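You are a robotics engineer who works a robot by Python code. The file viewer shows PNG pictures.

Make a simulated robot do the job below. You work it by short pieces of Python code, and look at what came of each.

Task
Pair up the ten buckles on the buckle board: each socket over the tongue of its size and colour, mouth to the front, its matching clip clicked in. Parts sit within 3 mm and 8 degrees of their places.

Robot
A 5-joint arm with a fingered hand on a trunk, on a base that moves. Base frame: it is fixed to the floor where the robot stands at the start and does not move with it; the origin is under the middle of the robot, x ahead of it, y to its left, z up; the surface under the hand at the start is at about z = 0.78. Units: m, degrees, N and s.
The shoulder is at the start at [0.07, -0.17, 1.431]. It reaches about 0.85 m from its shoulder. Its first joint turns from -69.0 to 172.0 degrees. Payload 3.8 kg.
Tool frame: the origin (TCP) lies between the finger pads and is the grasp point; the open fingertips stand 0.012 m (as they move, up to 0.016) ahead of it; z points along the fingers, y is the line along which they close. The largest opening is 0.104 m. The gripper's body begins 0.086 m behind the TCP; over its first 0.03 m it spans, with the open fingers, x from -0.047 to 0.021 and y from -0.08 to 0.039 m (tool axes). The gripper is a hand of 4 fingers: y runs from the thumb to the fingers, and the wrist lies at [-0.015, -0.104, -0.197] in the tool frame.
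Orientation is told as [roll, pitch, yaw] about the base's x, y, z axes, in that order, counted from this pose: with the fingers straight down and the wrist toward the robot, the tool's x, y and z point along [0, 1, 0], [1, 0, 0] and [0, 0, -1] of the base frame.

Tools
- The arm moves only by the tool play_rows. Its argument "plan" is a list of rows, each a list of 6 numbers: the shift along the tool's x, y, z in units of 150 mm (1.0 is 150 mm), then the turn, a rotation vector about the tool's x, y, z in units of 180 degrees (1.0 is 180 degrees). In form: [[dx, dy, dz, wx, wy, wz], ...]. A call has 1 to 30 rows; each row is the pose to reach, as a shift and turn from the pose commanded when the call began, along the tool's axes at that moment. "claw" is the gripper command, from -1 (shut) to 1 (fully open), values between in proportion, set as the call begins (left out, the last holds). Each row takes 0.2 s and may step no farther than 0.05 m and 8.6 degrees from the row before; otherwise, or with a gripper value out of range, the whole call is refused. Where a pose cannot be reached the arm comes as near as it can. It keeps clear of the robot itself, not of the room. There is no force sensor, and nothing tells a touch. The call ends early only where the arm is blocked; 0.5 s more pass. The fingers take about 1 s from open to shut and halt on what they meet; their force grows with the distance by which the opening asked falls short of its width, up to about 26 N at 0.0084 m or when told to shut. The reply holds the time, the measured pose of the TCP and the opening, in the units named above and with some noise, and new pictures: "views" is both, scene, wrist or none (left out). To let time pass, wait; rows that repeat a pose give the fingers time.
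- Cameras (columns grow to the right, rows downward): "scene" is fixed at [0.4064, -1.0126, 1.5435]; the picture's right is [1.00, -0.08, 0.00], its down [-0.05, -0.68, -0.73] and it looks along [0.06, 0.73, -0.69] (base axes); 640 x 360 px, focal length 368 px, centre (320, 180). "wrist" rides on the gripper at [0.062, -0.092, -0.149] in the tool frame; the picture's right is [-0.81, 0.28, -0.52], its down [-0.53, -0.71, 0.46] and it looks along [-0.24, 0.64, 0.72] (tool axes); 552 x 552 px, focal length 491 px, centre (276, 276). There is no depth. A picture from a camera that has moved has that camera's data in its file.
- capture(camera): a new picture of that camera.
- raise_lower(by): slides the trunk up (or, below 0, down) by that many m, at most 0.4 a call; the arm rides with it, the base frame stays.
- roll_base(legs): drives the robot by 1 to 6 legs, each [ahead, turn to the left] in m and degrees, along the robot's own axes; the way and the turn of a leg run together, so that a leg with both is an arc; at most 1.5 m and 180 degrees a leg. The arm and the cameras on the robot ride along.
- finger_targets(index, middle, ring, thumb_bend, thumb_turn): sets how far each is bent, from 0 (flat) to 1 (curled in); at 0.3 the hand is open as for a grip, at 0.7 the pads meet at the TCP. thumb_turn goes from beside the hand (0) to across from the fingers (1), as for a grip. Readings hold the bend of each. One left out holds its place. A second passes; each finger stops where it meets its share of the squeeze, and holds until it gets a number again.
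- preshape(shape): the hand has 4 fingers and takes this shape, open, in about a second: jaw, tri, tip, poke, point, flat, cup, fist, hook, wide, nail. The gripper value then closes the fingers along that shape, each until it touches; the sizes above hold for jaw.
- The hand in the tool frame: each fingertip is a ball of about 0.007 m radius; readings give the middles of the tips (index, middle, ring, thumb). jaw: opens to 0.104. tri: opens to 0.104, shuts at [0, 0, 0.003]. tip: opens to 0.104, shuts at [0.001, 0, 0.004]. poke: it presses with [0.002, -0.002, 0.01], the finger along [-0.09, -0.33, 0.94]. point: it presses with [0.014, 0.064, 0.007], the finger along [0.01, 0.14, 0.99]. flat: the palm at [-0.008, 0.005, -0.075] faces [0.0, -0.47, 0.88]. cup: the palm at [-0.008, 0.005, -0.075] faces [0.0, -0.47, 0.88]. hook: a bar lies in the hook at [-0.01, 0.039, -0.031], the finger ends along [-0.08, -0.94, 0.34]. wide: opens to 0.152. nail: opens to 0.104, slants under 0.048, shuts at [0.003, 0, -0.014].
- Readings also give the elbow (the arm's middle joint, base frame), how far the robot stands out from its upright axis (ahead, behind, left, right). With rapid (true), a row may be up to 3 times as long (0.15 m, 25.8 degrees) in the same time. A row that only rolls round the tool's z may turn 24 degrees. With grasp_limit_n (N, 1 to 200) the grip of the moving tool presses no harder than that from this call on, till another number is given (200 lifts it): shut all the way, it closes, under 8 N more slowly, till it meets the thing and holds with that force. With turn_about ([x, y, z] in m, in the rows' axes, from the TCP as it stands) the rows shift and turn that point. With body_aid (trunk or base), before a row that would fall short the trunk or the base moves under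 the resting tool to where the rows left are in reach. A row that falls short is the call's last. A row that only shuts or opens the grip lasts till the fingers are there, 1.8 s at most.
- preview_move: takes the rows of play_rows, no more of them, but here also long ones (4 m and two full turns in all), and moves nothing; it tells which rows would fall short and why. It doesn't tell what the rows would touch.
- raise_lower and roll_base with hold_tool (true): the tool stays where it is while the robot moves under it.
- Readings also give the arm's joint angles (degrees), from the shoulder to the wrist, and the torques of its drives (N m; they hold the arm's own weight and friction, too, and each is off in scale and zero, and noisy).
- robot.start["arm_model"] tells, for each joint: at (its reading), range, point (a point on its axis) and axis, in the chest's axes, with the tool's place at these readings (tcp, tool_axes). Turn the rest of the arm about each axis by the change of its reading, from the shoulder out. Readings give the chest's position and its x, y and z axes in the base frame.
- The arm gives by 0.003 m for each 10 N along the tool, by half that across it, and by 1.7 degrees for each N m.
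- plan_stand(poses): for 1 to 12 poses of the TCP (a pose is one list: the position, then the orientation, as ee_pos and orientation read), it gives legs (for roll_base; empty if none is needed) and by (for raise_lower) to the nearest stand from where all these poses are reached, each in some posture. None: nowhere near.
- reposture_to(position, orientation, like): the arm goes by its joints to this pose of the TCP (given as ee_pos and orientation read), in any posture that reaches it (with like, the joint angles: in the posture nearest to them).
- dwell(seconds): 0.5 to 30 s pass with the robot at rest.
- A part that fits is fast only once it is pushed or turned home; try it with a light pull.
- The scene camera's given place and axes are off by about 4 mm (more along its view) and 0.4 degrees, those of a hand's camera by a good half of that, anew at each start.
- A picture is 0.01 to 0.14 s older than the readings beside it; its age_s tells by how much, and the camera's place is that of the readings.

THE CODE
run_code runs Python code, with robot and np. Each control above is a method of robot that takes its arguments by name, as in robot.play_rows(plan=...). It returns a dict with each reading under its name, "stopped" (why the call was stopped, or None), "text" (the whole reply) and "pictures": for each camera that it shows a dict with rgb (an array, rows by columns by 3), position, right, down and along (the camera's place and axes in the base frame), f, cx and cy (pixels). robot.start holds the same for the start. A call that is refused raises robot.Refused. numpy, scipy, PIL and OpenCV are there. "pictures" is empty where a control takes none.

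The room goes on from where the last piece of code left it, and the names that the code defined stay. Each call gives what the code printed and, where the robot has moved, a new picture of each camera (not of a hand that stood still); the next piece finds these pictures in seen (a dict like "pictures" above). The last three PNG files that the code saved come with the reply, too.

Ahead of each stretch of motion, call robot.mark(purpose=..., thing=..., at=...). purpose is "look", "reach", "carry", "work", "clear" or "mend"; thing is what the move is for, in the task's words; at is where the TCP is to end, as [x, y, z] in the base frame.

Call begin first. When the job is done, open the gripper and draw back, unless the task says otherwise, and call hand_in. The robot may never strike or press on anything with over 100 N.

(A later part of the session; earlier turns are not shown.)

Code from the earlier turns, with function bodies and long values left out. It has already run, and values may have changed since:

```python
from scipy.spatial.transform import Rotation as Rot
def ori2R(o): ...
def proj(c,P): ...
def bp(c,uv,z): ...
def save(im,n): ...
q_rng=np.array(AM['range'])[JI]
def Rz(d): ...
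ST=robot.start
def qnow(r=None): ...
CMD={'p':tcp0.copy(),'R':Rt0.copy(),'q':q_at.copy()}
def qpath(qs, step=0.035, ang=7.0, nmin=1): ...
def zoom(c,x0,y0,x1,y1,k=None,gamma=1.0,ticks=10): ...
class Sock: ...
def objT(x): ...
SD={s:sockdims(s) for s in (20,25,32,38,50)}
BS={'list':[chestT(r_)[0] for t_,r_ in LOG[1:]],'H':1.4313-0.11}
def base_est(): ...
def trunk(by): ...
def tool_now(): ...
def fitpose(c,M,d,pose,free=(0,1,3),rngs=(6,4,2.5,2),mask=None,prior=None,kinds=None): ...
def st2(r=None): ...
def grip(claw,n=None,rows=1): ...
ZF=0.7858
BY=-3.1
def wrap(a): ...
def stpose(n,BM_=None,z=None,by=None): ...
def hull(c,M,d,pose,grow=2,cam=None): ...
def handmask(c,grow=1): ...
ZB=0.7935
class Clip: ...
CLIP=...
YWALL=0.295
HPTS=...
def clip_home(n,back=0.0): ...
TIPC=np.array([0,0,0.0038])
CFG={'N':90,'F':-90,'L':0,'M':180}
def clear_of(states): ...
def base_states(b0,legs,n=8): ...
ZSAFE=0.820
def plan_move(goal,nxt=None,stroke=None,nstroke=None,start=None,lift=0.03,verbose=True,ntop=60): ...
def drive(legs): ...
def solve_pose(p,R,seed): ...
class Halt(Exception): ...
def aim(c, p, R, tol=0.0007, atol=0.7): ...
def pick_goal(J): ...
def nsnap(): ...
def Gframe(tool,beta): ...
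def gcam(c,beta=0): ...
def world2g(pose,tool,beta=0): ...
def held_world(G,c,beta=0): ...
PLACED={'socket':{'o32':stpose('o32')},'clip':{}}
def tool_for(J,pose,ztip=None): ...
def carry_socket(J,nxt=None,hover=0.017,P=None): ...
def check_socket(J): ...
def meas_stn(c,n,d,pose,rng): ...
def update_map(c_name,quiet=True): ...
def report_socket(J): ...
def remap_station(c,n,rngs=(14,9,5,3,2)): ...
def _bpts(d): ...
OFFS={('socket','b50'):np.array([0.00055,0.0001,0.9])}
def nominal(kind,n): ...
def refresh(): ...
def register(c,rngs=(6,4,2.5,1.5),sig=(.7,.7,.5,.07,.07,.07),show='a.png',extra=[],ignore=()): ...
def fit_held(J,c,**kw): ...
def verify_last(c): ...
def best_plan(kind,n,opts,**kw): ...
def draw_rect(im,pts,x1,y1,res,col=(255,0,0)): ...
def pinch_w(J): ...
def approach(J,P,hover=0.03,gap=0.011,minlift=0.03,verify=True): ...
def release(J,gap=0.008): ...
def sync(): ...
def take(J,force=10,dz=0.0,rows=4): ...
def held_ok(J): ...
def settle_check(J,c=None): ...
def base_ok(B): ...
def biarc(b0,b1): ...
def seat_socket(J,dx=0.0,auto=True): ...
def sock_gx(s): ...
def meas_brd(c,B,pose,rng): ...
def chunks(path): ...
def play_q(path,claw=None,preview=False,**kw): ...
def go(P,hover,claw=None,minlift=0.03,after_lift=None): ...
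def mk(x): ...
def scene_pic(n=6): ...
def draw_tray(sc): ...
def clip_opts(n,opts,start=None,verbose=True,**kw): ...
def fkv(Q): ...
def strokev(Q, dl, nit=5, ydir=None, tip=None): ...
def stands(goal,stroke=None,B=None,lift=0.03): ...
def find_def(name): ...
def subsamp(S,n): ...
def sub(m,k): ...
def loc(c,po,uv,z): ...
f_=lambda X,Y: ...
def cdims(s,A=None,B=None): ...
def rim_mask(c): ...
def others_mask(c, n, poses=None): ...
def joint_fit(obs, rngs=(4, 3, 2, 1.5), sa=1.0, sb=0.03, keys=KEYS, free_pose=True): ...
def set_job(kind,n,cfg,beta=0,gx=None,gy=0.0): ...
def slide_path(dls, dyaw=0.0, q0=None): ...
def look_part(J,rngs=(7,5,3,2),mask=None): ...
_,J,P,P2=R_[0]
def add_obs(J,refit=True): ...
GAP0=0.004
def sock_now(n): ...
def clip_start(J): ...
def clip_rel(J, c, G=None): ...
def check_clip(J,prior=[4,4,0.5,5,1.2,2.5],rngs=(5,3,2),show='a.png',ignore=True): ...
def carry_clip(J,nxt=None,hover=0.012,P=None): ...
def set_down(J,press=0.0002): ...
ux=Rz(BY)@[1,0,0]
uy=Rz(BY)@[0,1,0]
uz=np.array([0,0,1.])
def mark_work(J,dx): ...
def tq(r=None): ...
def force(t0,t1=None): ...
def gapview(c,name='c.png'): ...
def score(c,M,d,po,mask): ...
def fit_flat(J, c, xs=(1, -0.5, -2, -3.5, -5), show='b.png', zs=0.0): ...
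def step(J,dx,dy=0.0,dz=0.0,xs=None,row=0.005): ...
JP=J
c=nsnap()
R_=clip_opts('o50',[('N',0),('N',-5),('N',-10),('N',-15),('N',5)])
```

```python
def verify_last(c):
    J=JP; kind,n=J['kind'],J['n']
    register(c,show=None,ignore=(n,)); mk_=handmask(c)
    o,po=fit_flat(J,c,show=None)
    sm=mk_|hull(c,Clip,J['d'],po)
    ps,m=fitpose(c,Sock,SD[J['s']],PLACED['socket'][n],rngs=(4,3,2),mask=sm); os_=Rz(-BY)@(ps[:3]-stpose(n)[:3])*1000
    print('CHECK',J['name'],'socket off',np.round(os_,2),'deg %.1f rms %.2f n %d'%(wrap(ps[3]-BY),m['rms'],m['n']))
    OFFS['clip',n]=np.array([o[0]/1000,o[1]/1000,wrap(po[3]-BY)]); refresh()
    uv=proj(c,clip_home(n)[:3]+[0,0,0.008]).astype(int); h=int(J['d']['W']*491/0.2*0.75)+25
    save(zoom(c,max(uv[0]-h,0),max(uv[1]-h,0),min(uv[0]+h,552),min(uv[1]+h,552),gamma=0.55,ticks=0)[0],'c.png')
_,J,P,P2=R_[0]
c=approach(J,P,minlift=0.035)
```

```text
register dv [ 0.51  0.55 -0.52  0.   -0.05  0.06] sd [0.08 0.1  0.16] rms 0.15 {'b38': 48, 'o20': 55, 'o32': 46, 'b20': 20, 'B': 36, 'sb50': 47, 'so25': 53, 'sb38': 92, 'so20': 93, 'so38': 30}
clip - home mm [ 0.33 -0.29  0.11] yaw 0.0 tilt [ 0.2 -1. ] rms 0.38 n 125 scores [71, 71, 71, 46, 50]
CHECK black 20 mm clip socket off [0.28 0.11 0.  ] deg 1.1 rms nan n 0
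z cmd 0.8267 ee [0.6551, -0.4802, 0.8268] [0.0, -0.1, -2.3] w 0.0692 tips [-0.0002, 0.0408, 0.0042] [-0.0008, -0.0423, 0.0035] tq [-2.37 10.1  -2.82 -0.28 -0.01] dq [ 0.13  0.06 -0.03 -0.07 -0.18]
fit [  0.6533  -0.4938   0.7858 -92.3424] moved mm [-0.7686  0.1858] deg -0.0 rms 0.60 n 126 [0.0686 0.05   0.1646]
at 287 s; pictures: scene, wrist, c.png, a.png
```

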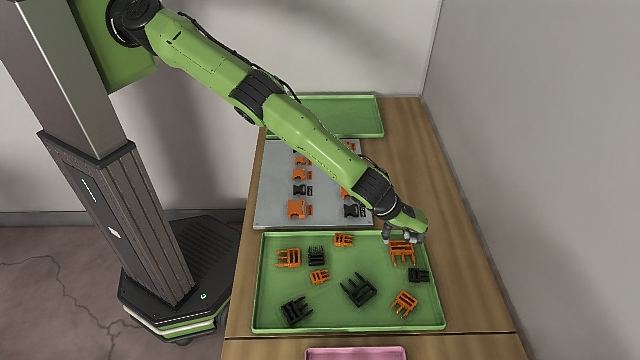

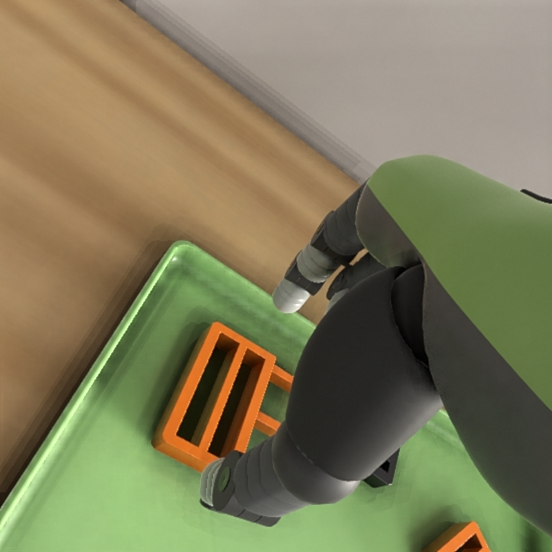

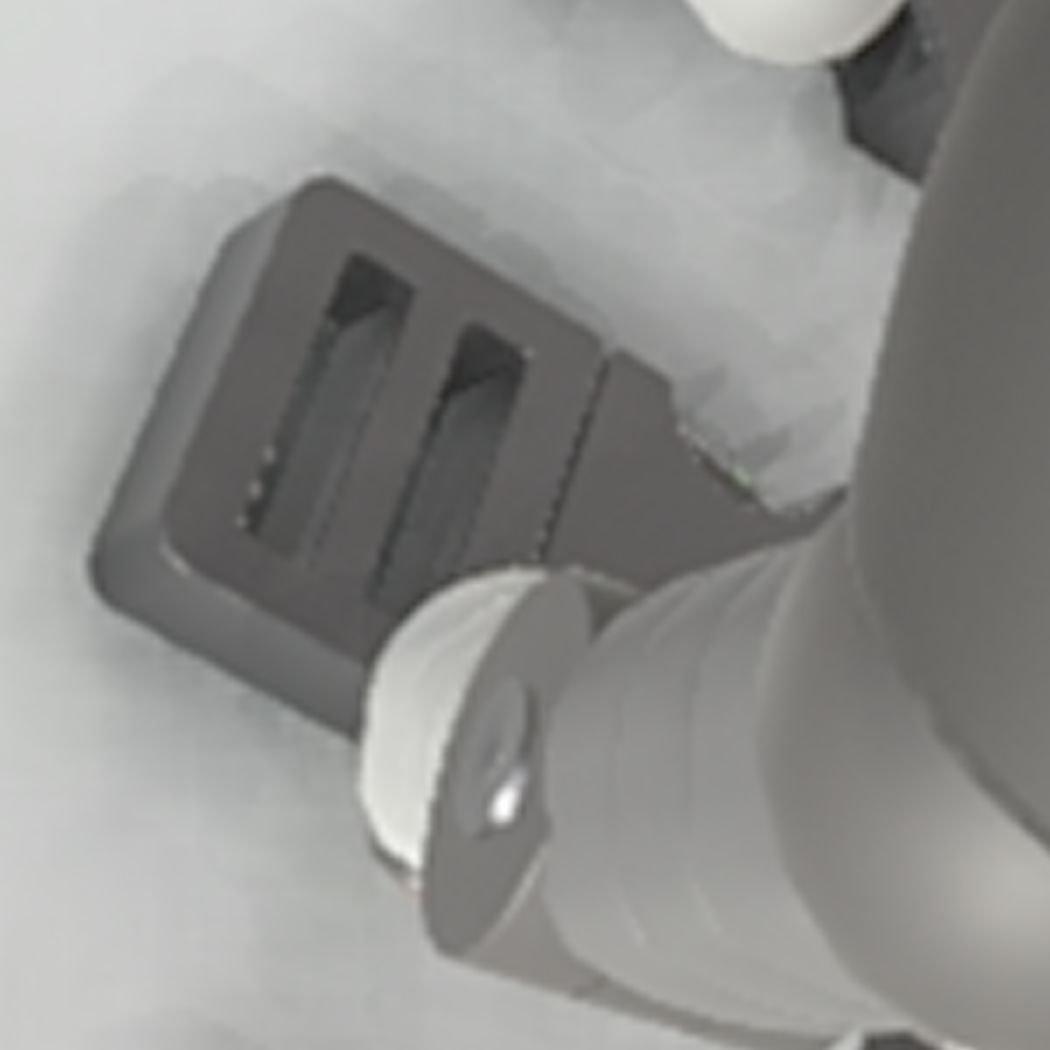

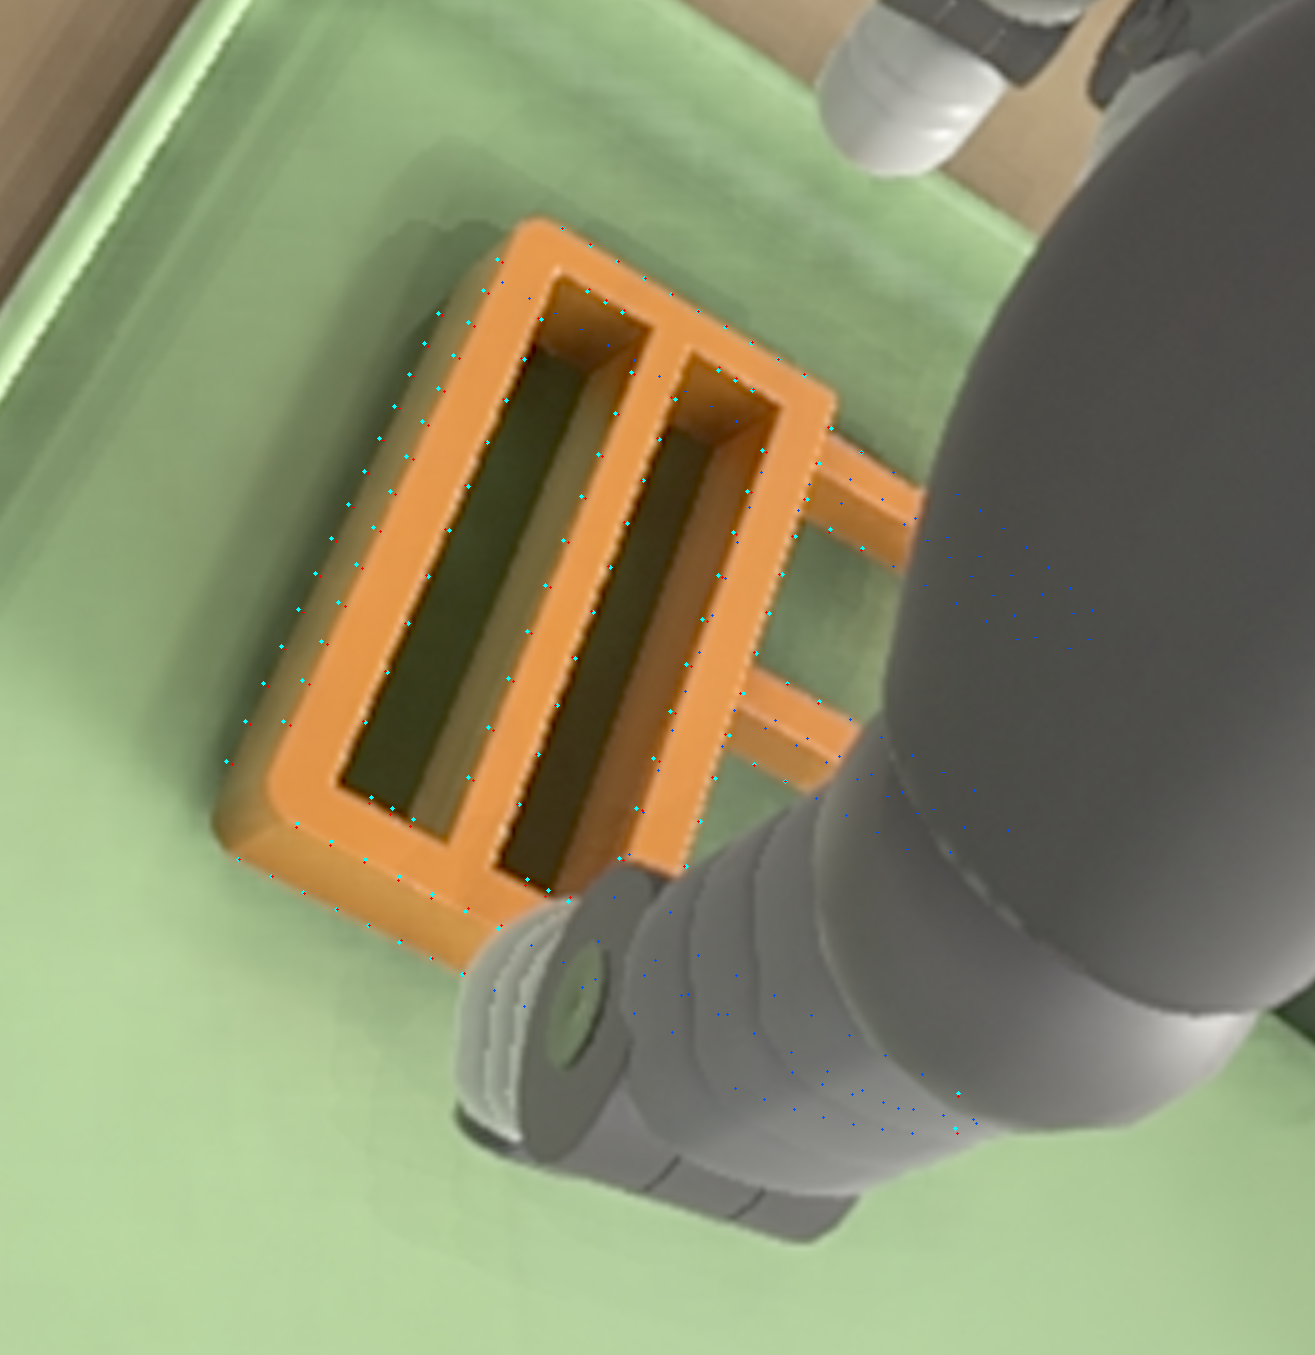

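```python
add_obs(J)
c=J['c']; print('rim',bp(c,np.array([(240,268.),(275,290.5),(312,322)]),0.802))
J['db'][J['n']]=J['pose']; p,R=pick_goal(J); yh=R[:,1]
tipy=0.0405; shift=tipy-(J['d']['W']/2+0.0083); print('shift',shift,'index tip',p+yh*(tipy-shift))
p1=p-yh*shift; p1[2]=ZF+0.0157+0.0042
by=aim(c,p1,R); trunk(by); st2(); T0=tq()
c=nsnap(); pp,m=fitpose(c,Clip,J['d'],J['pose'],rngs=(5,3,2)); print(pp,m['rms'])
pt,Rt=c['toolfit']; ix=pt+Rt@np.array(ST['fingertips'][0]); t,Ro=objT(pp); print('index in clip frame',np.round(Ro.T@(ix-t)*1000,1),ix)
```

```text
A {'W': 39.81, 'Lb': 28.43, 'H': 11.32, 'ws': 4.06, 'b0': 5.17, 'b1': 5.3, 'bm': 4.31, 'Lp': 26.35, 'Lc': 22.03, 'yi': 5.74, 'wp': 1.7, 'wc': 3.05, 'zp': 2.09, 'xb': 9.51, 'hb': 2.2}
B {'W': 1.009, 'Lb': 0.361, 'H': 0.091, 'ws': 0.002, 'b0': 0.005, 'b1': 0.006, 'bm': 0.0, 'Lp': 0.47, 'Lc': 0.405, 'yi': 0.03, 'wp': 0.089, 'wc': 0.023, 'zp': -0.022, 'xb': 0.168, 'hb': -0.039}
o25 0.32/147; b32 0.24/164; o20 0.44/137; o38 0.17/117; b38 0.32/140; o25 0.33/142; b32 0.26/165; o20 0.45/131; o38 0.20/121; b38 0.30/141; b20@75 0.39/136; o50@103 0.21/128; 
[  0.6533  -0.4937   0.7858 -92.213 ]
rim [[ 0.7147 -0.4614  0.802 ]
 [ 0.7139 -0.4824  0.802 ]
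 [ 0.7087 -0.5066  0.802 ]]
shift 0.003216630026369613 index tip [ 0.6912 -0.4802  0.7967]
aim: shift mm [ -4.342    0.5947 -21.0117] yaw 0.03 tilt [0.0681 0.1528]
z cmd 0.8057 ee [0.6512, -0.4775, 0.8066] [0.1, -0.1, -2.3] w 0.0692 tips [-0.0002, 0.0408, 0.0042] [-0.0008, -0.0423, 0.0035] tq [-3.08 10.1  -2.63 -0.29  0.02] dq [ 0.08  0.08 -0.12  0.01 -0.12]
[  0.6541  -0.4931   0.7858 -92.2195] 0.39401654621044774
index in clip frame [-15.1  37.4  16.5] [ 0.692  -0.4794  0.8023]
at 288 s; pictures: scene, wrist, a.png
```

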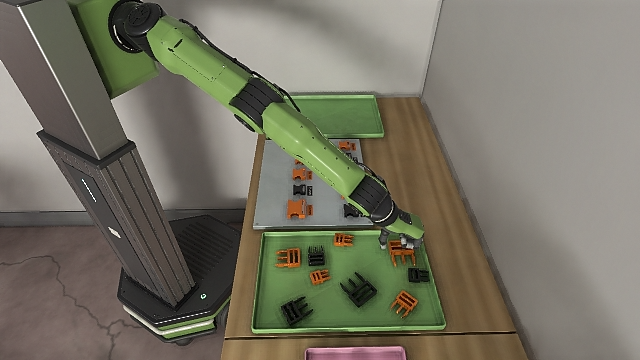

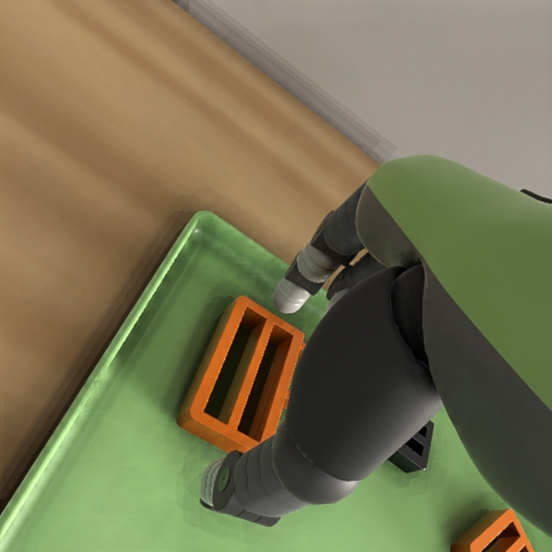

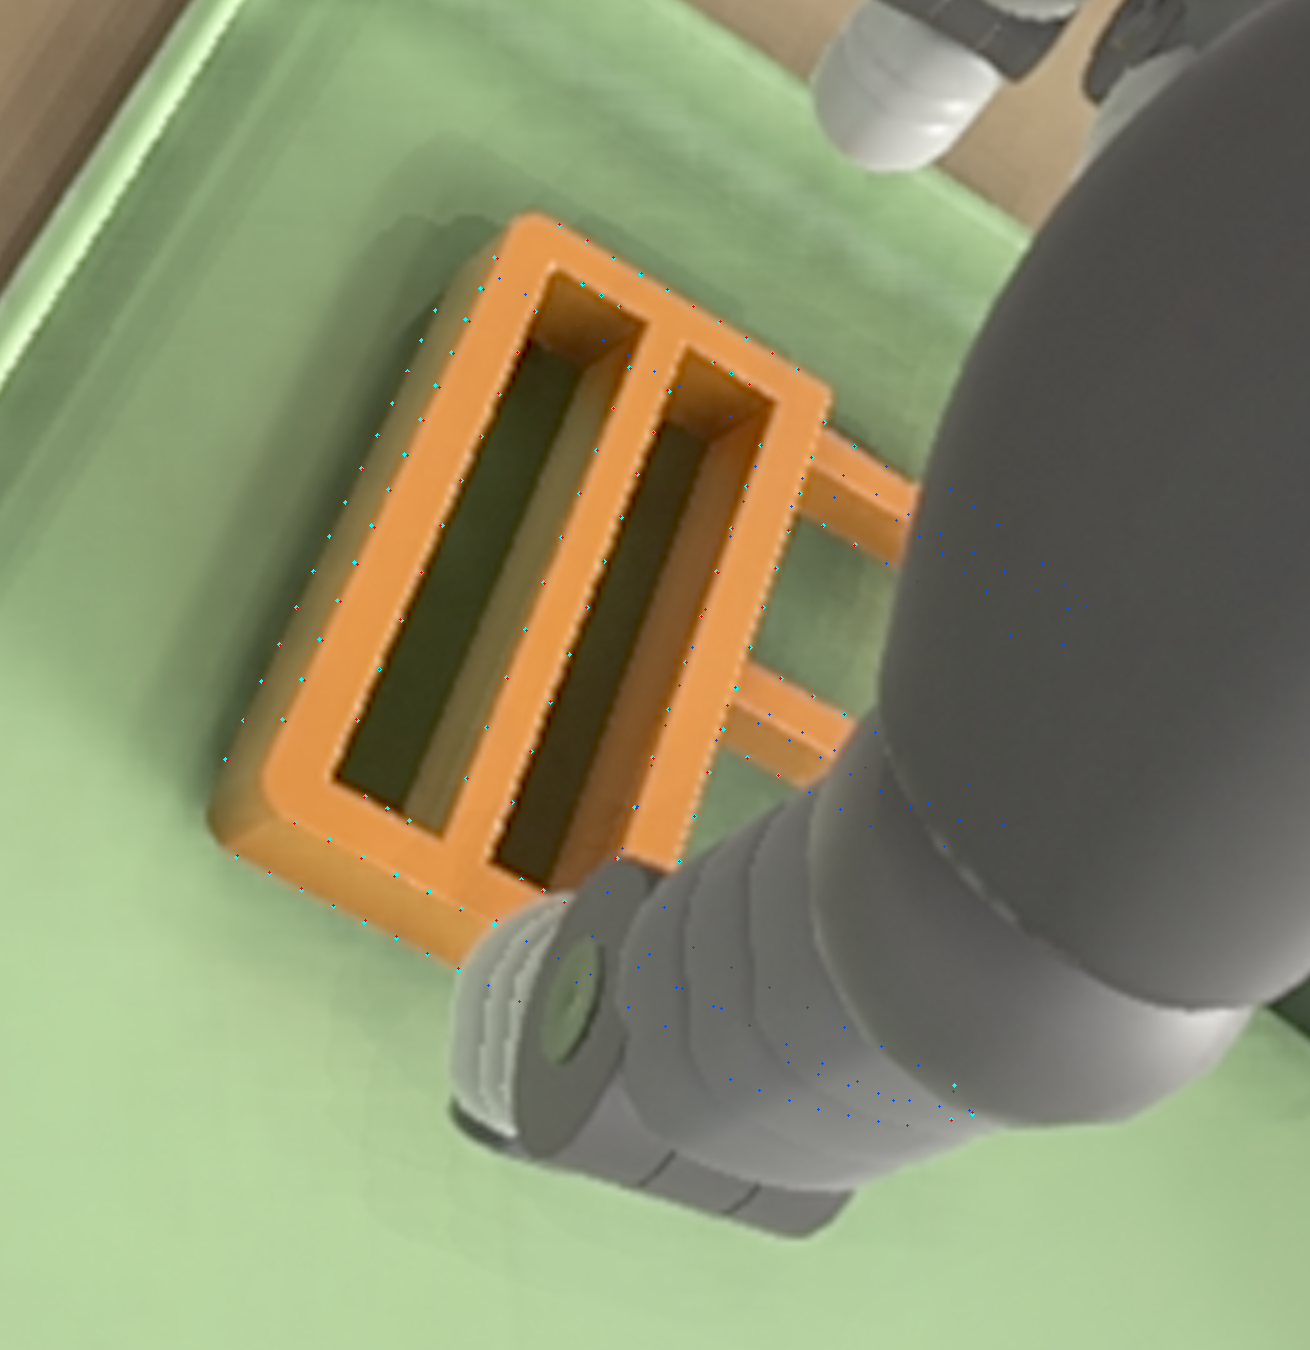

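```python
def lean_now(yaw_obj,cfg):
    R=tool_now()[1]; R0=ori2R([0,0,yaw_obj+CFG[cfg]]); return float(np.degrees(Rot.from_matrix(R0.T@R).as_rotvec()[1]))
def grip_fit(J,pose_pred,force=200,rows=4):
    r=grip(-1,force,rows=rows); st2()
    c=nsnap(); G0=world2g(pose_pred,c['toolfit'],J['beta']); G0[1]=0.0; print('expected',np.round(G0[:3]*1000,1),np.round(G0[3:],1))
    gc=gcam(c,J['beta']); mk_=handmask(c); R_=[]
    for dx in (0,-2,2,-4,4):
        for dyaw in (0,-4,4):
            G=G0.copy(); G[0]+=dx/1000; G[3]=np.round(G0[3]/180)*180+dyaw*0.5
            G,m=fitpose(gc,J['M'],J['d'],G,free=(0,1,3),rngs=(6,4,2.5),prior=[4,4,0.5,5,1.2,2.5],mask=mk_); R_.append((score(gc,J['M'],J['d'],G,mk_),G))
    J['G']=max(R_,key=lambda t:t[0])[1]; print('scores',sorted({round(t[0]) for t in R_})[::-1])
    fit_held(J,c,rngs=(3,2),prior=[4,4,0.3,5,0.8,1.0]); J['w']=ST['gripper_width']; J['G_pick']=J['G'].copy(); J['c']=c; print('held',held_ok(J))
Q,db=slide_path([-yh*a-uz*b for a,b in [(0.002,0.003),(0.0052,0.0062),(0.008,0.0082)]]); print(db)
r=play_q(Q); st2(); print(force(T0))
J['beta']=round(lean_now(J['pose'][3],J['cfg']),1); print('beta',J['beta'])
grip_fit(J,pp)
```

```text
[0.062  0.8607 1.8801]
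z cmd 0.7975 ee [0.6433, -0.4792, 0.7968] [1.8, -0.2, -2.2] w 0.0693 tips [-0.0002, 0.0408, 0.0042] [-0.0008, -0.0423, 0.0035] tq [-3.03 10.96 -2.98 -0.12  0.06] dq [ 0.08  0.08 -0.05 -0.07 -0.13]
[-1.6  0.7  3.6]
beta 1.9
z cmd 0.7975 ee [0.6433, -0.4793, 0.7968] [1.6, -0.1, -2.2] w 0.0468 tips [0.0028, 0.0333, 0.0032] [0.0006, -0.0332, 0.0028] tq [-3.21 11.42 -2.75 -0.13  0.05] dq [ 0.08  0.08 -0.05 -0.17 -0.13]
expected [ 13.3   0.  -11.5] [ 0.  -0.2  0.2]
scores [38, 20, 18, 15, 11, 10]
held mm [ 14.4   1.8 -11.4] deg [4.1 0.5 0.6] rms 0.31 n 73 [0.2  0.25 0.27 0.21 0.28 0.53]
held False
at 291 s; pictures: scene, wrist, b.png
```

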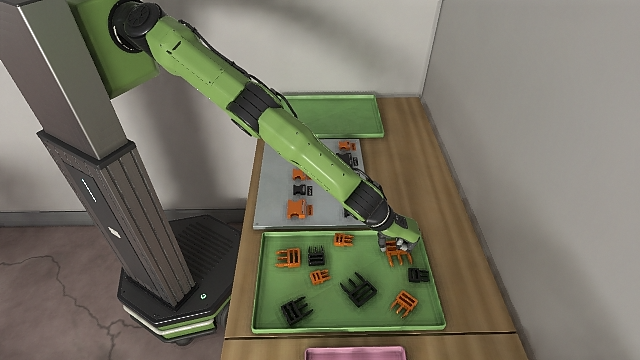

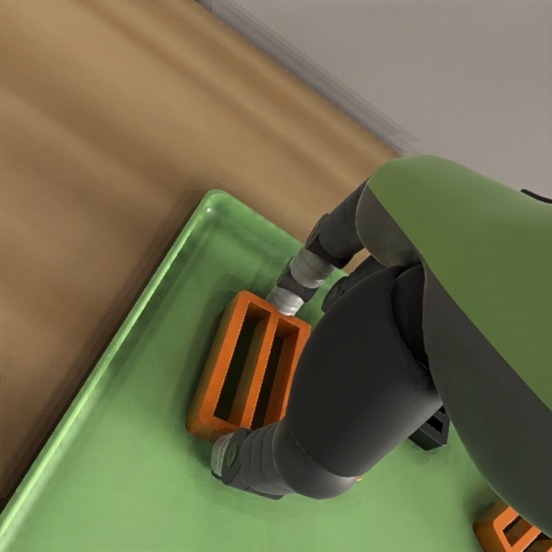

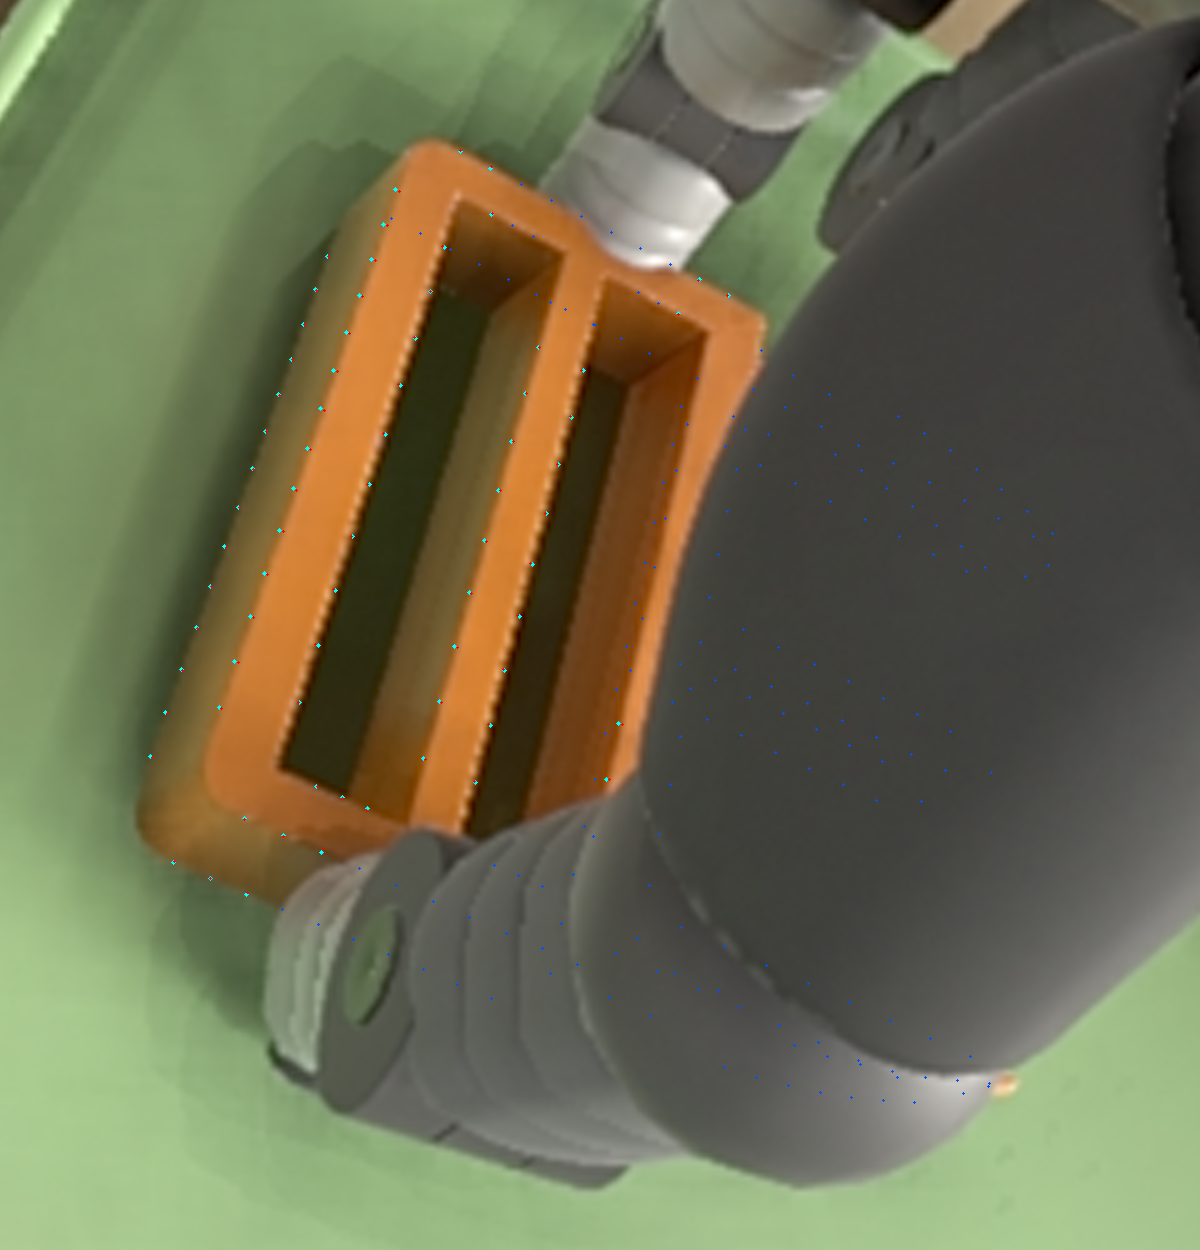

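```python
def held_ok(J): return -0.013<J['w']-pinch_w(J)<0.0
CLIP.pop('o50',None)
goal=tool_for(J,clip_start(J)); stroke=ux*(J['d']['Lp']+GAP0+0.004)
Pc=plan_move(goal,None,stroke=stroke)
st0=(Pc['base'],Pc['q'],Pc['H'])
for n,opts in [('b25',[('N',-20),('N',-30)]),('o32',[('N',0),('N',25),('N',-25)]),('o38',[('N',0),('F',10),('F',20)]),('b50',[('F',10),('N',10)])]:
    clip_opts(n,opts,start=st0)
```

```text
cost 6.7 (6.2) legs [[0.0, 25.0]] base [-0.0859 -0.0914 79.5781] q [-58.7  30.9  37.4  59.1  29.5] H 1.415 Hc 1.444 base wall -0.051 sens [array([-0.385,  0.526]), np.float64(-0.003), np.float64(3.569)]
b25 N -20 total 16.5 | legs [[-0.26, 37.5], [0.0, -55.71]] base [-0.05 -0.34 61.37] q [-48.  69.  37.  49.  42.] H 1.26/1.44 base | legs [] base [-0.05 -0.34 61.37] q [-49.  48. 130. -39.  16.] H 1.28/1.40
b25 N -30 total 18.2 | legs [[-0.25, 17.5], [0.0, -37.12]] base [-0.09 -0.34 59.96] q [-41.  70.  35.  45.  35.] H 1.24/1.44 base | legs [[0.09, -7.5]] base [-0.04 -0.27 52.46] q [-45.  27. 109. -18. -18.] H 1.37/1.46
o32 N 0 no pick
o32 N 25 total 15.2 | legs [[-0.14, 25.0], [0.01, -47.37]] base [-0.08 -0.22 57.21] q [-48.  62.  37.   3. 160.] H 1.28/1.45 base | legs [] base [-0.08 -0.22 57.21] q [-63.  91. 102.  24.  79.] H 1.25/1.34
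o32 N -25 no pick
o38 N 0 no pick
o38 F 10 no place
o38 F 20 no place
b50 F 10 total 16.9 | legs [[-0.25, 12.5], [0.01, -30.18]] base [-0.1  -0.34 61.9 ] q [-47.  59.  33.  46.  87.] H 1.31/1.44 base | legs [[0.0, 10.0]] base [-0.1  -0.34 71.9 ] q [  20.   28.   56. -108.  151.] H 1.34/1.47
b50 N 10 no pick
at 291 s; pictures: none, as the robot has not moved
```

```python
def low_of(Q):
    pc,Rc,pts,_=fkv(np.atleast_2d(Q)); z=pc[:,2:3]+Rc[:,2,:]@np.vstack([HPTS[:,:3],[[0.05,0,0.004],[-0.05,0,0.004]]]).T-np.r_[HPTS[:,3],0.01,0.01]
    return np.minimum(z.min(1),np.minimum(pts[:,2,2]-0.07,(pts[:,2,2]+pts[:,3,2])/2-0.055))
def arc(q0,q1,n=13):
    # joint path from q0 to q1 that dips no lower than its lower end (if a modest bow does it)
    t=np.linspace(0,1,n)[:,None]; Q=q0+(q1-q0)*t; lo=low_of(Q); want=min(lo[0],lo[-1])-0.004
    if lo.min()>=want: return Q
    qm=Q[lo.argmin()]; g=(low_of(qm+np.eye(5)*1.0)-low_of(qm-np.eye(5)*1.0))/2; g[3:]=0; g/=np.abs(g).max(); best=Q
    for k in (3,6,10,15,20,26):
        Qk=Q+np.sin(np.pi*t)*g*k
        if not np.all((Qk[1:-1]>q_rng[:,0]+2)&(Qk[1:-1]<q_rng[:,1]-2)): 
            Qk[1:-1]=np.clip(Qk[1:-1],q_rng[:,0]+2,q_rng[:,1]-2)
        if low_of(Qk).min()>low_of(best).min(): best=Qk
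        if low_of(Qk).min()>=want: break
    return best
def route(q0,b0,q1,legs):
    bs=base_states(b0,legs); qs=list(arc(q0,q1)); best=None
    w0=max(clear_of([(q0,b0)])[0],clear_of([(q1,bs[-1])])[0],YWALL-0.004)+0.001
    if not all(base_ok(np.array(bs[1:]))) if legs else False: return None
    for order in ('base','arm'):
        st=[(q0,b) for b in bs]+[(q,bs[-1]) for q in qs] if order=='base' else [(q,b0) for q in qs]+[(q1,b) for b in bs]
        w,lo=clear_of(st)
        if w<=w0 and ZSAFE-lo<=1.487: return order,ZSAFE-lo,w
    return None
def go(P,hover,claw=None,minlift=0.03,after_lift=None):
    Hl=min(1.487,max(P['Hc'],BS['H']+minlift,P['H']+hover)); by=Hl-BS['H']
    while by>2e-3:
        s_=min(by,0.4); r=trunk(s_); by-=s_
        if r['stopped']: raise Halt
    if after_lift: after_lift()
    def arm(q):
        sync(); path=qpath(list(arc(CMD['q'],q))[1:],ang=7.8); pv=play_q(path,preview=True)
        if 'would fall short' in pv: print(pv['text']); raise Halt
        lo=low_of(np.array(path)).min()+BS['H']
        if lo<0.811: print('path too low',lo); raise Halt
        r=play_q(path,claw=claw)
        if r['stopped'] or np.abs(qnow()-CMD['q']).max()>2: raise Halt
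    if P['order']=='arm': arm(P['q'])
    if P['legs']:
        r=drive(P['legs']); print('base',base_est(),'miss',base_est()-P['base'])
        if r['stopped']: raise Halt
    q,H=solve_pose(*P['goal'],np.r_[P['q'],P['H']])
    if P['order']=='base': arm(q)
    elif np.abs(q-CMD['q']).max()>1.0: play_q(qpath([q]))
    z=tool_now()[0][2]; by=P['goal'][0][2]+hover-z
    if by<0 or z<P['goal'][0][2]+hover-0.012:
        by=min(by,1.487-BS['H'])
        while abs(by)>1e-4:
            s_=np.clip(by,-0.4,0.4); r=trunk(s_); by-=s_
    st2()
def pivot_of(P,stroke): return float(strokev(P['q'][None],(stroke@Rz(P['base'][2]))[None],nit=10)[1][0])
for DBMAX in (4.5,7.0):
    for n,cfg,b in [('o32','N',25),('b25','N',-20),('b50','F',10)]:
        Pc=plan_move(goal,pick_goal(set_job('clip',n,cfg,b)),stroke=stroke); print('   ',DBMAX,n,'pivot %.1f'%pivot_of(Pc,stroke))
```

```text
cost 13.9 (10.9) legs [[-0.021, 57.5], [-0.233, -44.057]] base [-0.0881 -0.3382 68.0215] q [-61.4  55.  102.3   0.2  43.7] H 1.362 Hc 1.395 arm wall 0.260 sens [array([-0.003, -0.516]), np.float64(-0.002), np.float64(3.303)]
    4.5 o32 pivot -0.6
cost 14.9 (11.1) legs [[-0.158, 65.0], [-0.091, -69.499]] base [-0.1013 -0.3256 50.079 ] q [-60.7  83.4 118.2  -7.8  56.8] H 1.272 Hc 1.302 arm wall 0.217 sens [array([-0.   , -0.735]), np.float64(-0.0), np.float64(3.863)]
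    4.5 b25 pivot -2.2
cost 13.5 (7.0) legs [[-0.195, 20.0]] base [-0.1692 -0.2666 74.5781] q [-58.7  50.3  70.9  27.3  44.7] H 1.401 Hc 1.430 base wall -0.242 sens [array([-0.342, -0.118]), np.float64(-0.003), np.float64(2.801)]
    4.5 b50 pivot -4.3
cost 13.1 (5.1) legs [[-0.15, 0.0]] base [-0.1729 -0.2136 54.5781] q [-62.8  72.4  86.7  22.   49.4] H 1.333 Hc 1.364 base wall -0.242 sens [array([-0.33 , -0.221]), np.float64(-0.001), np.float64(3.408)]
    7.0 o32 pivot -6.8
cost 14.5 (6.4) legs [[0.0, 27.5]] base [-0.0859 -0.0914 82.0781] q [-56.4  28.7  30.7  63.2  29.4] H 1.417 Hc 1.446 base wall -0.016 sens [array([-0.442,  0.621]), np.float64(-0.003), np.float64(3.856)]
    7.0 b25 pivot -5.5
cost 12.5 (5.1) legs [[-0.15, 0.0]] base [-0.1729 -0.2136 54.5781] q [-62.8  72.4  86.7  22.   49.4] H 1.333 Hc 1.364 base wall -0.242 sens [array([-0.33 , -0.221]), np.float64(-0.001), np.float64(3.408)]
    7.0 b50 pivot -6.8
at 291 s; pictures: none, as the robot has not moved
```

```python
DBMAX=4.5
Pc=plan_move(goal,pick_goal(set_job('clip','b50','F',10)),stroke=stroke)
carry_clip(J,P=Pc,hover=0.014)
```

```text
cost 13.5 (7.0) legs [[-0.195, 20.0]] base [-0.1692 -0.2666 74.5781] q [-58.7  50.3  70.9  27.3  44.7] H 1.401 Hc 1.430 base wall -0.242 sens [array([-0.342, -0.118]), np.float64(-0.003), np.float64(2.801)]
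base [-0.1697 -0.2681 74.4544] miss [-0.0005 -0.0015 -0.1237]
z cmd 0.8192 ee [0.319, -0.3301, 0.8183] [2.1, 0.1, 82.6] w 0.0469 tips [0.0028, 0.0333, 0.0032] [0.0032, -0.0336, 0.0031] tq [-7.42  6.91  1.2   0.56 -0.01] dq [-0.15  0.07 -0.22  0.4   0.17]
held mm [ 13.1   0.8 -11.5] deg [1.6 0.5 1.3] rms 0.44 n 77 [0.25 0.36 0.39 0.22 0.37 0.63]
register dv [-1.14  0.34 -0.59 -0.02  0.02  0.03] sd [0.31 0.21 0.29] rms 0.12 {'b38': 8, 'o50': 34, 'B': 32, 'sb38': 89, 'so50': 39}
face - mouth mm [-41.54  -1.55  13.16] prong tips [-6.78 -3.05 12.23] yaw -2.48 (socket 0.25) pitch up -1.5 roll 0.4
pivot over the stroke [-4.2999]
at 301 s; pictures: scene, wrist, b.png, a.png
```

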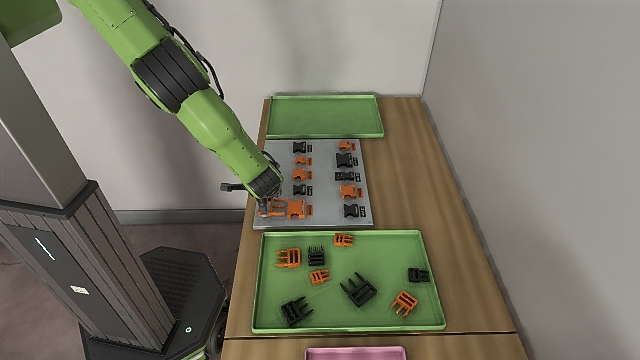

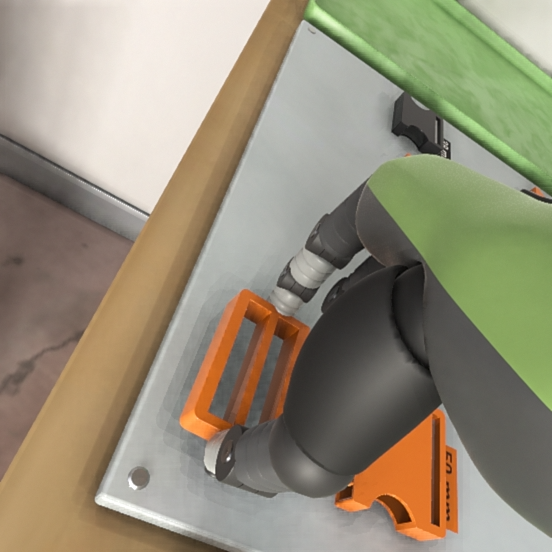

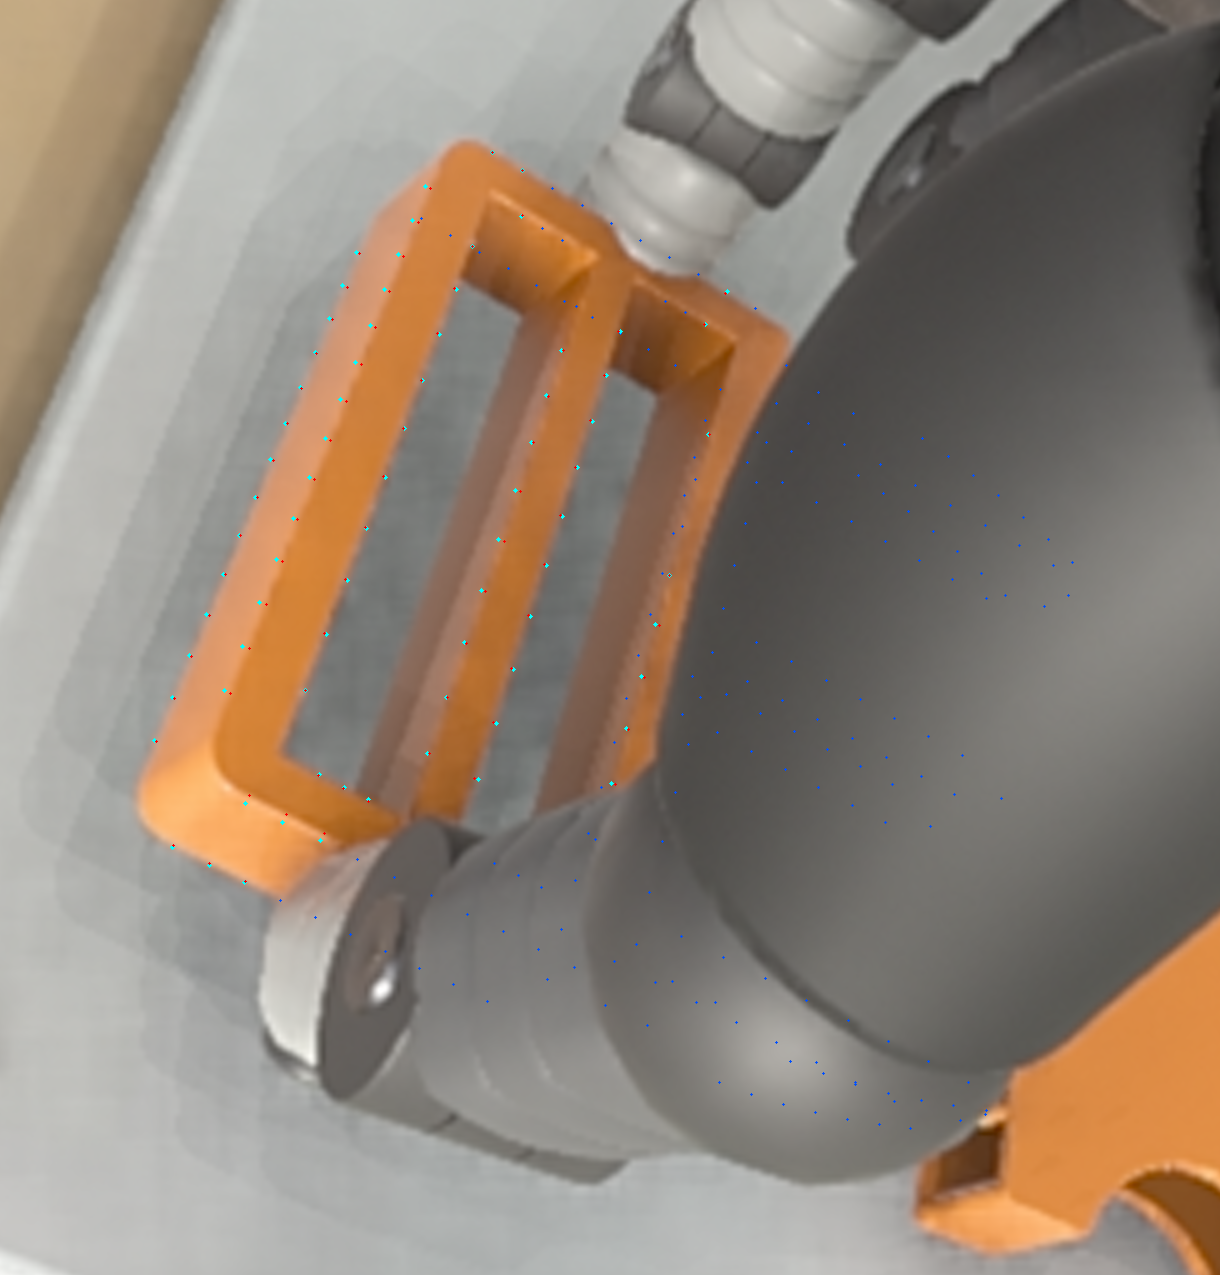

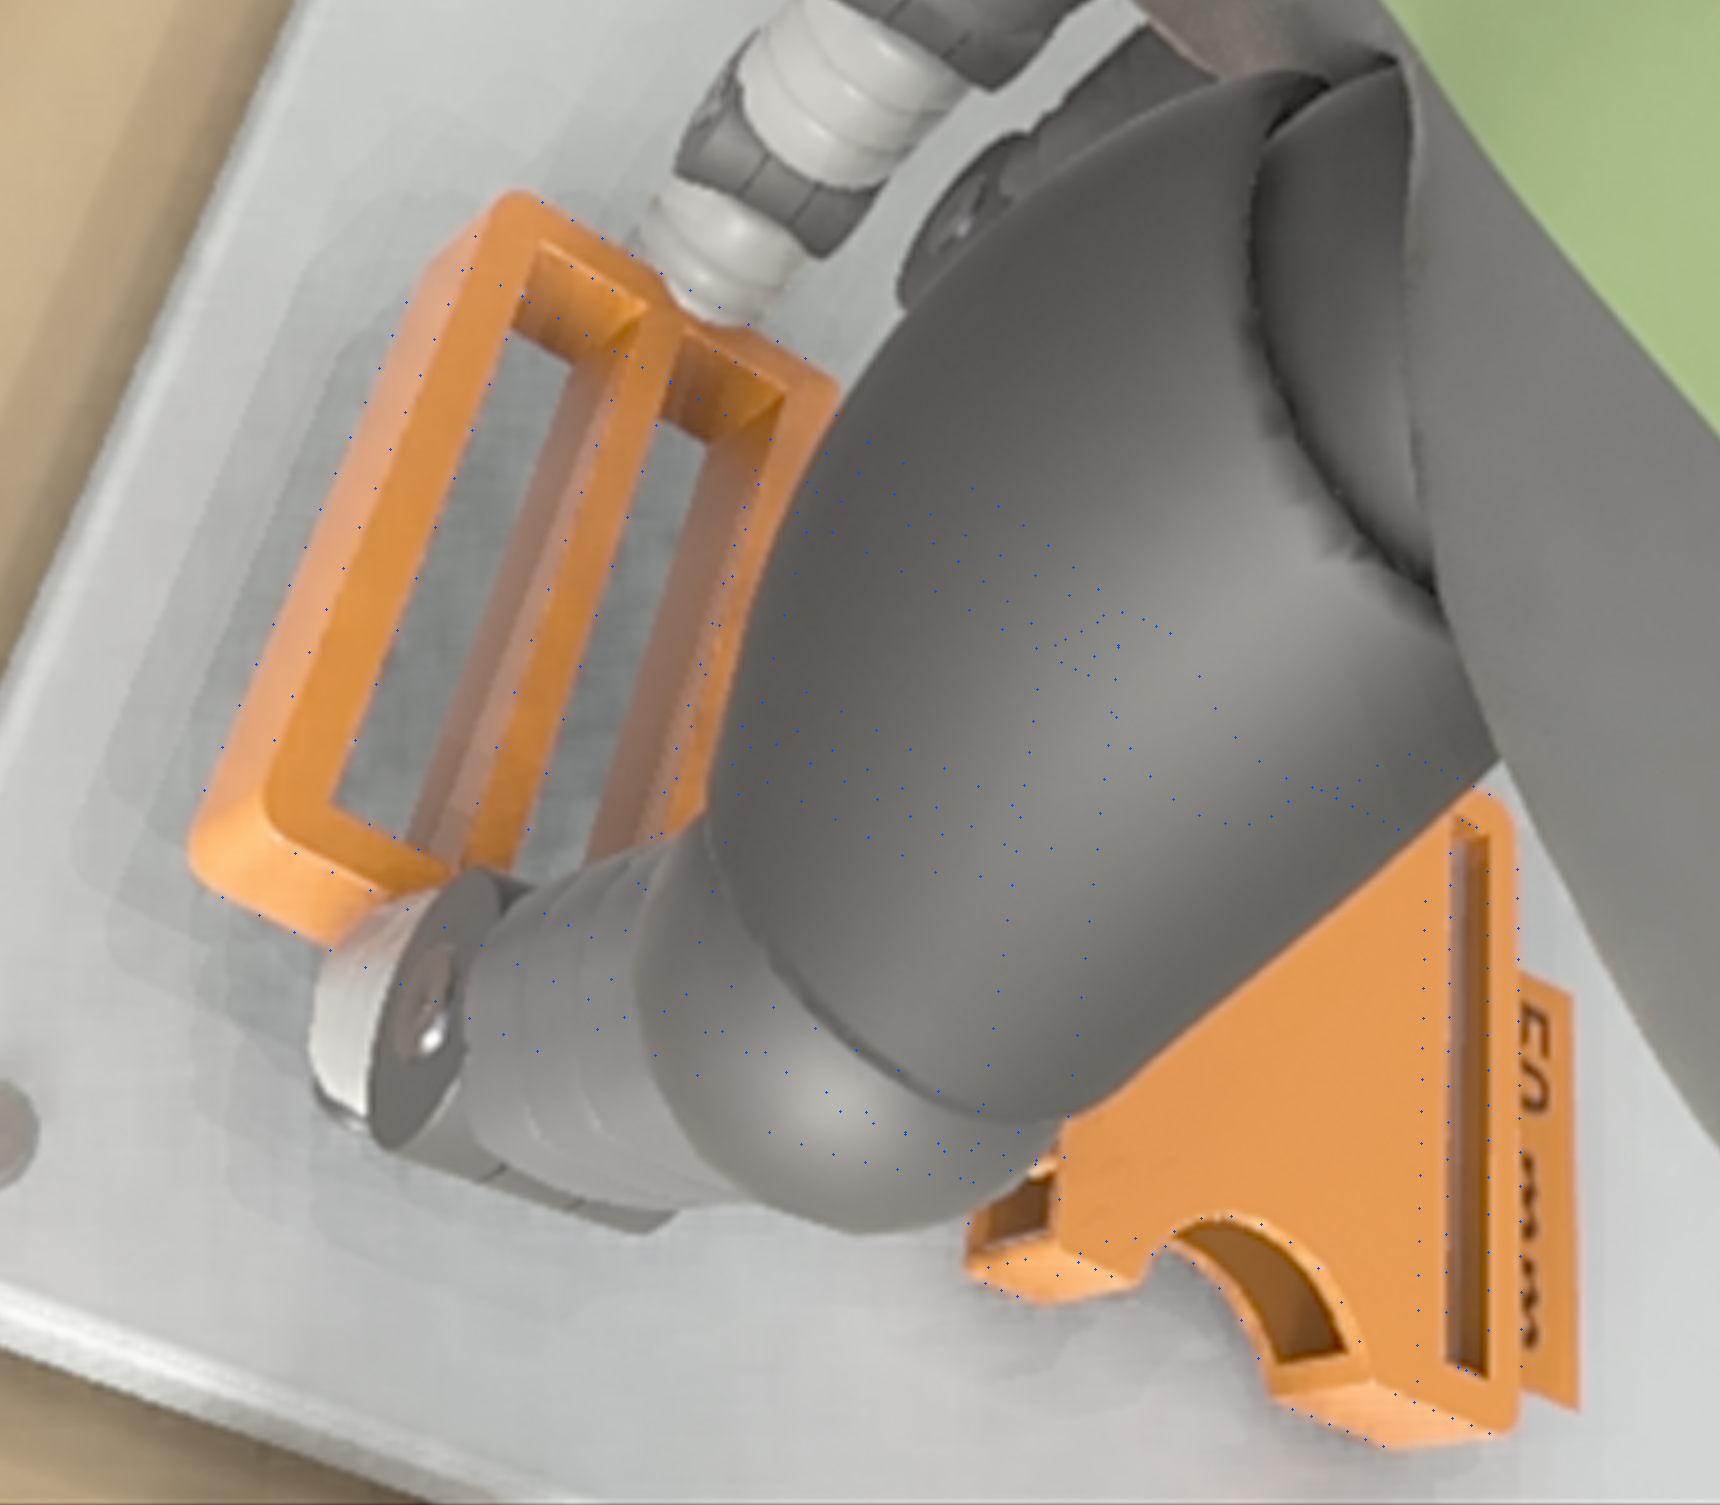

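```python
import io,contextlib
def quiet(f,*a,**k):
    with contextlib.redirect_stdout(io.StringIO()): return f(*a,**k)
def mouth_of(n):
    sp=sock_now(n); return sp[:3]+Rz(sp[3])@[-SD[int(n[1:])]['Lf'],0,0]
def set_down(J,press=0.0003):
    c=J['c']; G=J['G'].copy(); Gp=J['G_pick']; G[[0,1,3]]=0.65*G[[0,1,3]]+0.35*Gp[[0,1,3]]; G[2]=0.5*(G[2]+Gp[2]); G[4:]=0
    hw,_=held_world(G,c,J['beta']); pt,Rt=c['toolfit']; tp=clip_start(J); yaw=BY+0.5*wrap(sock_now(J['n'])[3]-BY)
    dR=Rz(wrap(yaw-hw[3])); p=tp[:3]+dR@(pt-hw[:3]); p[2]=pt[2]-(hw[2]-ZB)-press
    by=aim(c,p,dR@Rt,tol=0.0008,atol=1.0); trunk(by); st2()
    J['T0']=tq(); return check_clip(J,prior=[4,4,0.5,5,2,5],show=None)
def seen_flat(J,xs,show='b.png'):
    c=nsnap(); quiet(register,c,show=None,ignore=(J['n'],)); J['c']=c; J['o'],J['po']=fit_flat(J,c,xs=xs,show=show); return J['o']
def enter(J,depth=0.007):
    c=J['c']; o,hw,Rw=quiet(clip_rel,J,c); Lp=J['d']['Lp']; yaw=0.5*wrap(sock_now(J['n'])[3]-BY)
    dyaw=yaw-wrap(hw[3]-BY); dyaw=dyaw*0.8 if abs(dyaw)>1.0 else 0.0
    pinch=c['toolfit'][0]+c['toolfit'][1]@TIPC; tipw=pinch+Rz(dyaw)@(hw[:3]+Rw@[0.6*Lp,0,0]-pinch)
    dy=-(tipw-mouth_of(J['n']))@uy; dy=dy if abs(dy)>0.0005 else 0.0; dz=np.clip(-o[2]-0.0002,-0.0012,0.0); gap=-o[0]-Lp
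    tot=gap+depth; xs=[0.35*gap,0.85*gap,gap+0.45*depth,tot]; ws=[0.7,1,1,1]
    print('enter: gap %.1f dy %.1f dz %.1f dyaw %.1f'%(gap*1e3,dy*1e3,dz*1e3,dyaw))
    mark_work(J,-o[0])
    Q,db=slide_path([ux*x+(uy*dy+uz*dz)*w for x,w in zip(xs,ws)],dyaw=[dyaw*w for w in ws]); r=play_q(Q); F=force(J['T0']); print('force',F,'ee',r['ee_pos'])
    e=(o[0]+tot)*1000; o=seen_flat(J,xs=(e+1.5,e,e-1.5,e-3,e-5,e-7)); J['T1']=tq()
    ok=o[0]>e-3.0 and F[0]<4.5; print('entered',ok); return ok
o=set_down(J)
if abs(o[1])<0.003: ok=enter(J)
```

```text
aim: shift mm [  2.2806   0.6638 -13.5194] yaw 1.74 tilt [-0. -0.]
z cmd 0.8057 ee [0.3222, -0.3282, 0.8048] [1.9, -0.1, 84.4] w 0.0469 tips [0.0028, 0.0333, 0.0032] [0.0032, -0.0336, 0.0031] tq [-7.46  7.18  1.34  0.55  0.01] dq [ 0.01 -0.06 -0.33  0.43 -0.17]
held mm [ 13.2   1.  -11.4] deg [1.4 0.6 0.2] rms 0.35 n 78 [0.26 0.36 0.38 0.21 0.37 0.66]
register dv [-1.47  0.16 -0.62 -0.02  0.02  0.04] sd [0.31 0.24 0.28] rms 0.14 {'b38': 23, 'o50': 24, 'B': 31, 'sb38': 95}
face - mouth mm [-38.67   0.44  -0.57] prong tips [-3.87 -0.07 -0.72] yaw -0.83 (socket 0.25) pitch up -0.3 roll 0.6
enter: gap 3.9 dy 0.0 dz 0.0 dyaw 0.0
force [0.5 0.1 2.4] ee [0.3319, -0.3285, 0.8041]
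clip - home mm [-29.05  -0.19  -0.04] yaw -1.1 tilt [0.4 0.5] rms 0.37 n 77 scores [17, 38, 38, 31, 21, 24]
entered True
at 304 s; pictures: scene, wrist, b.png
```

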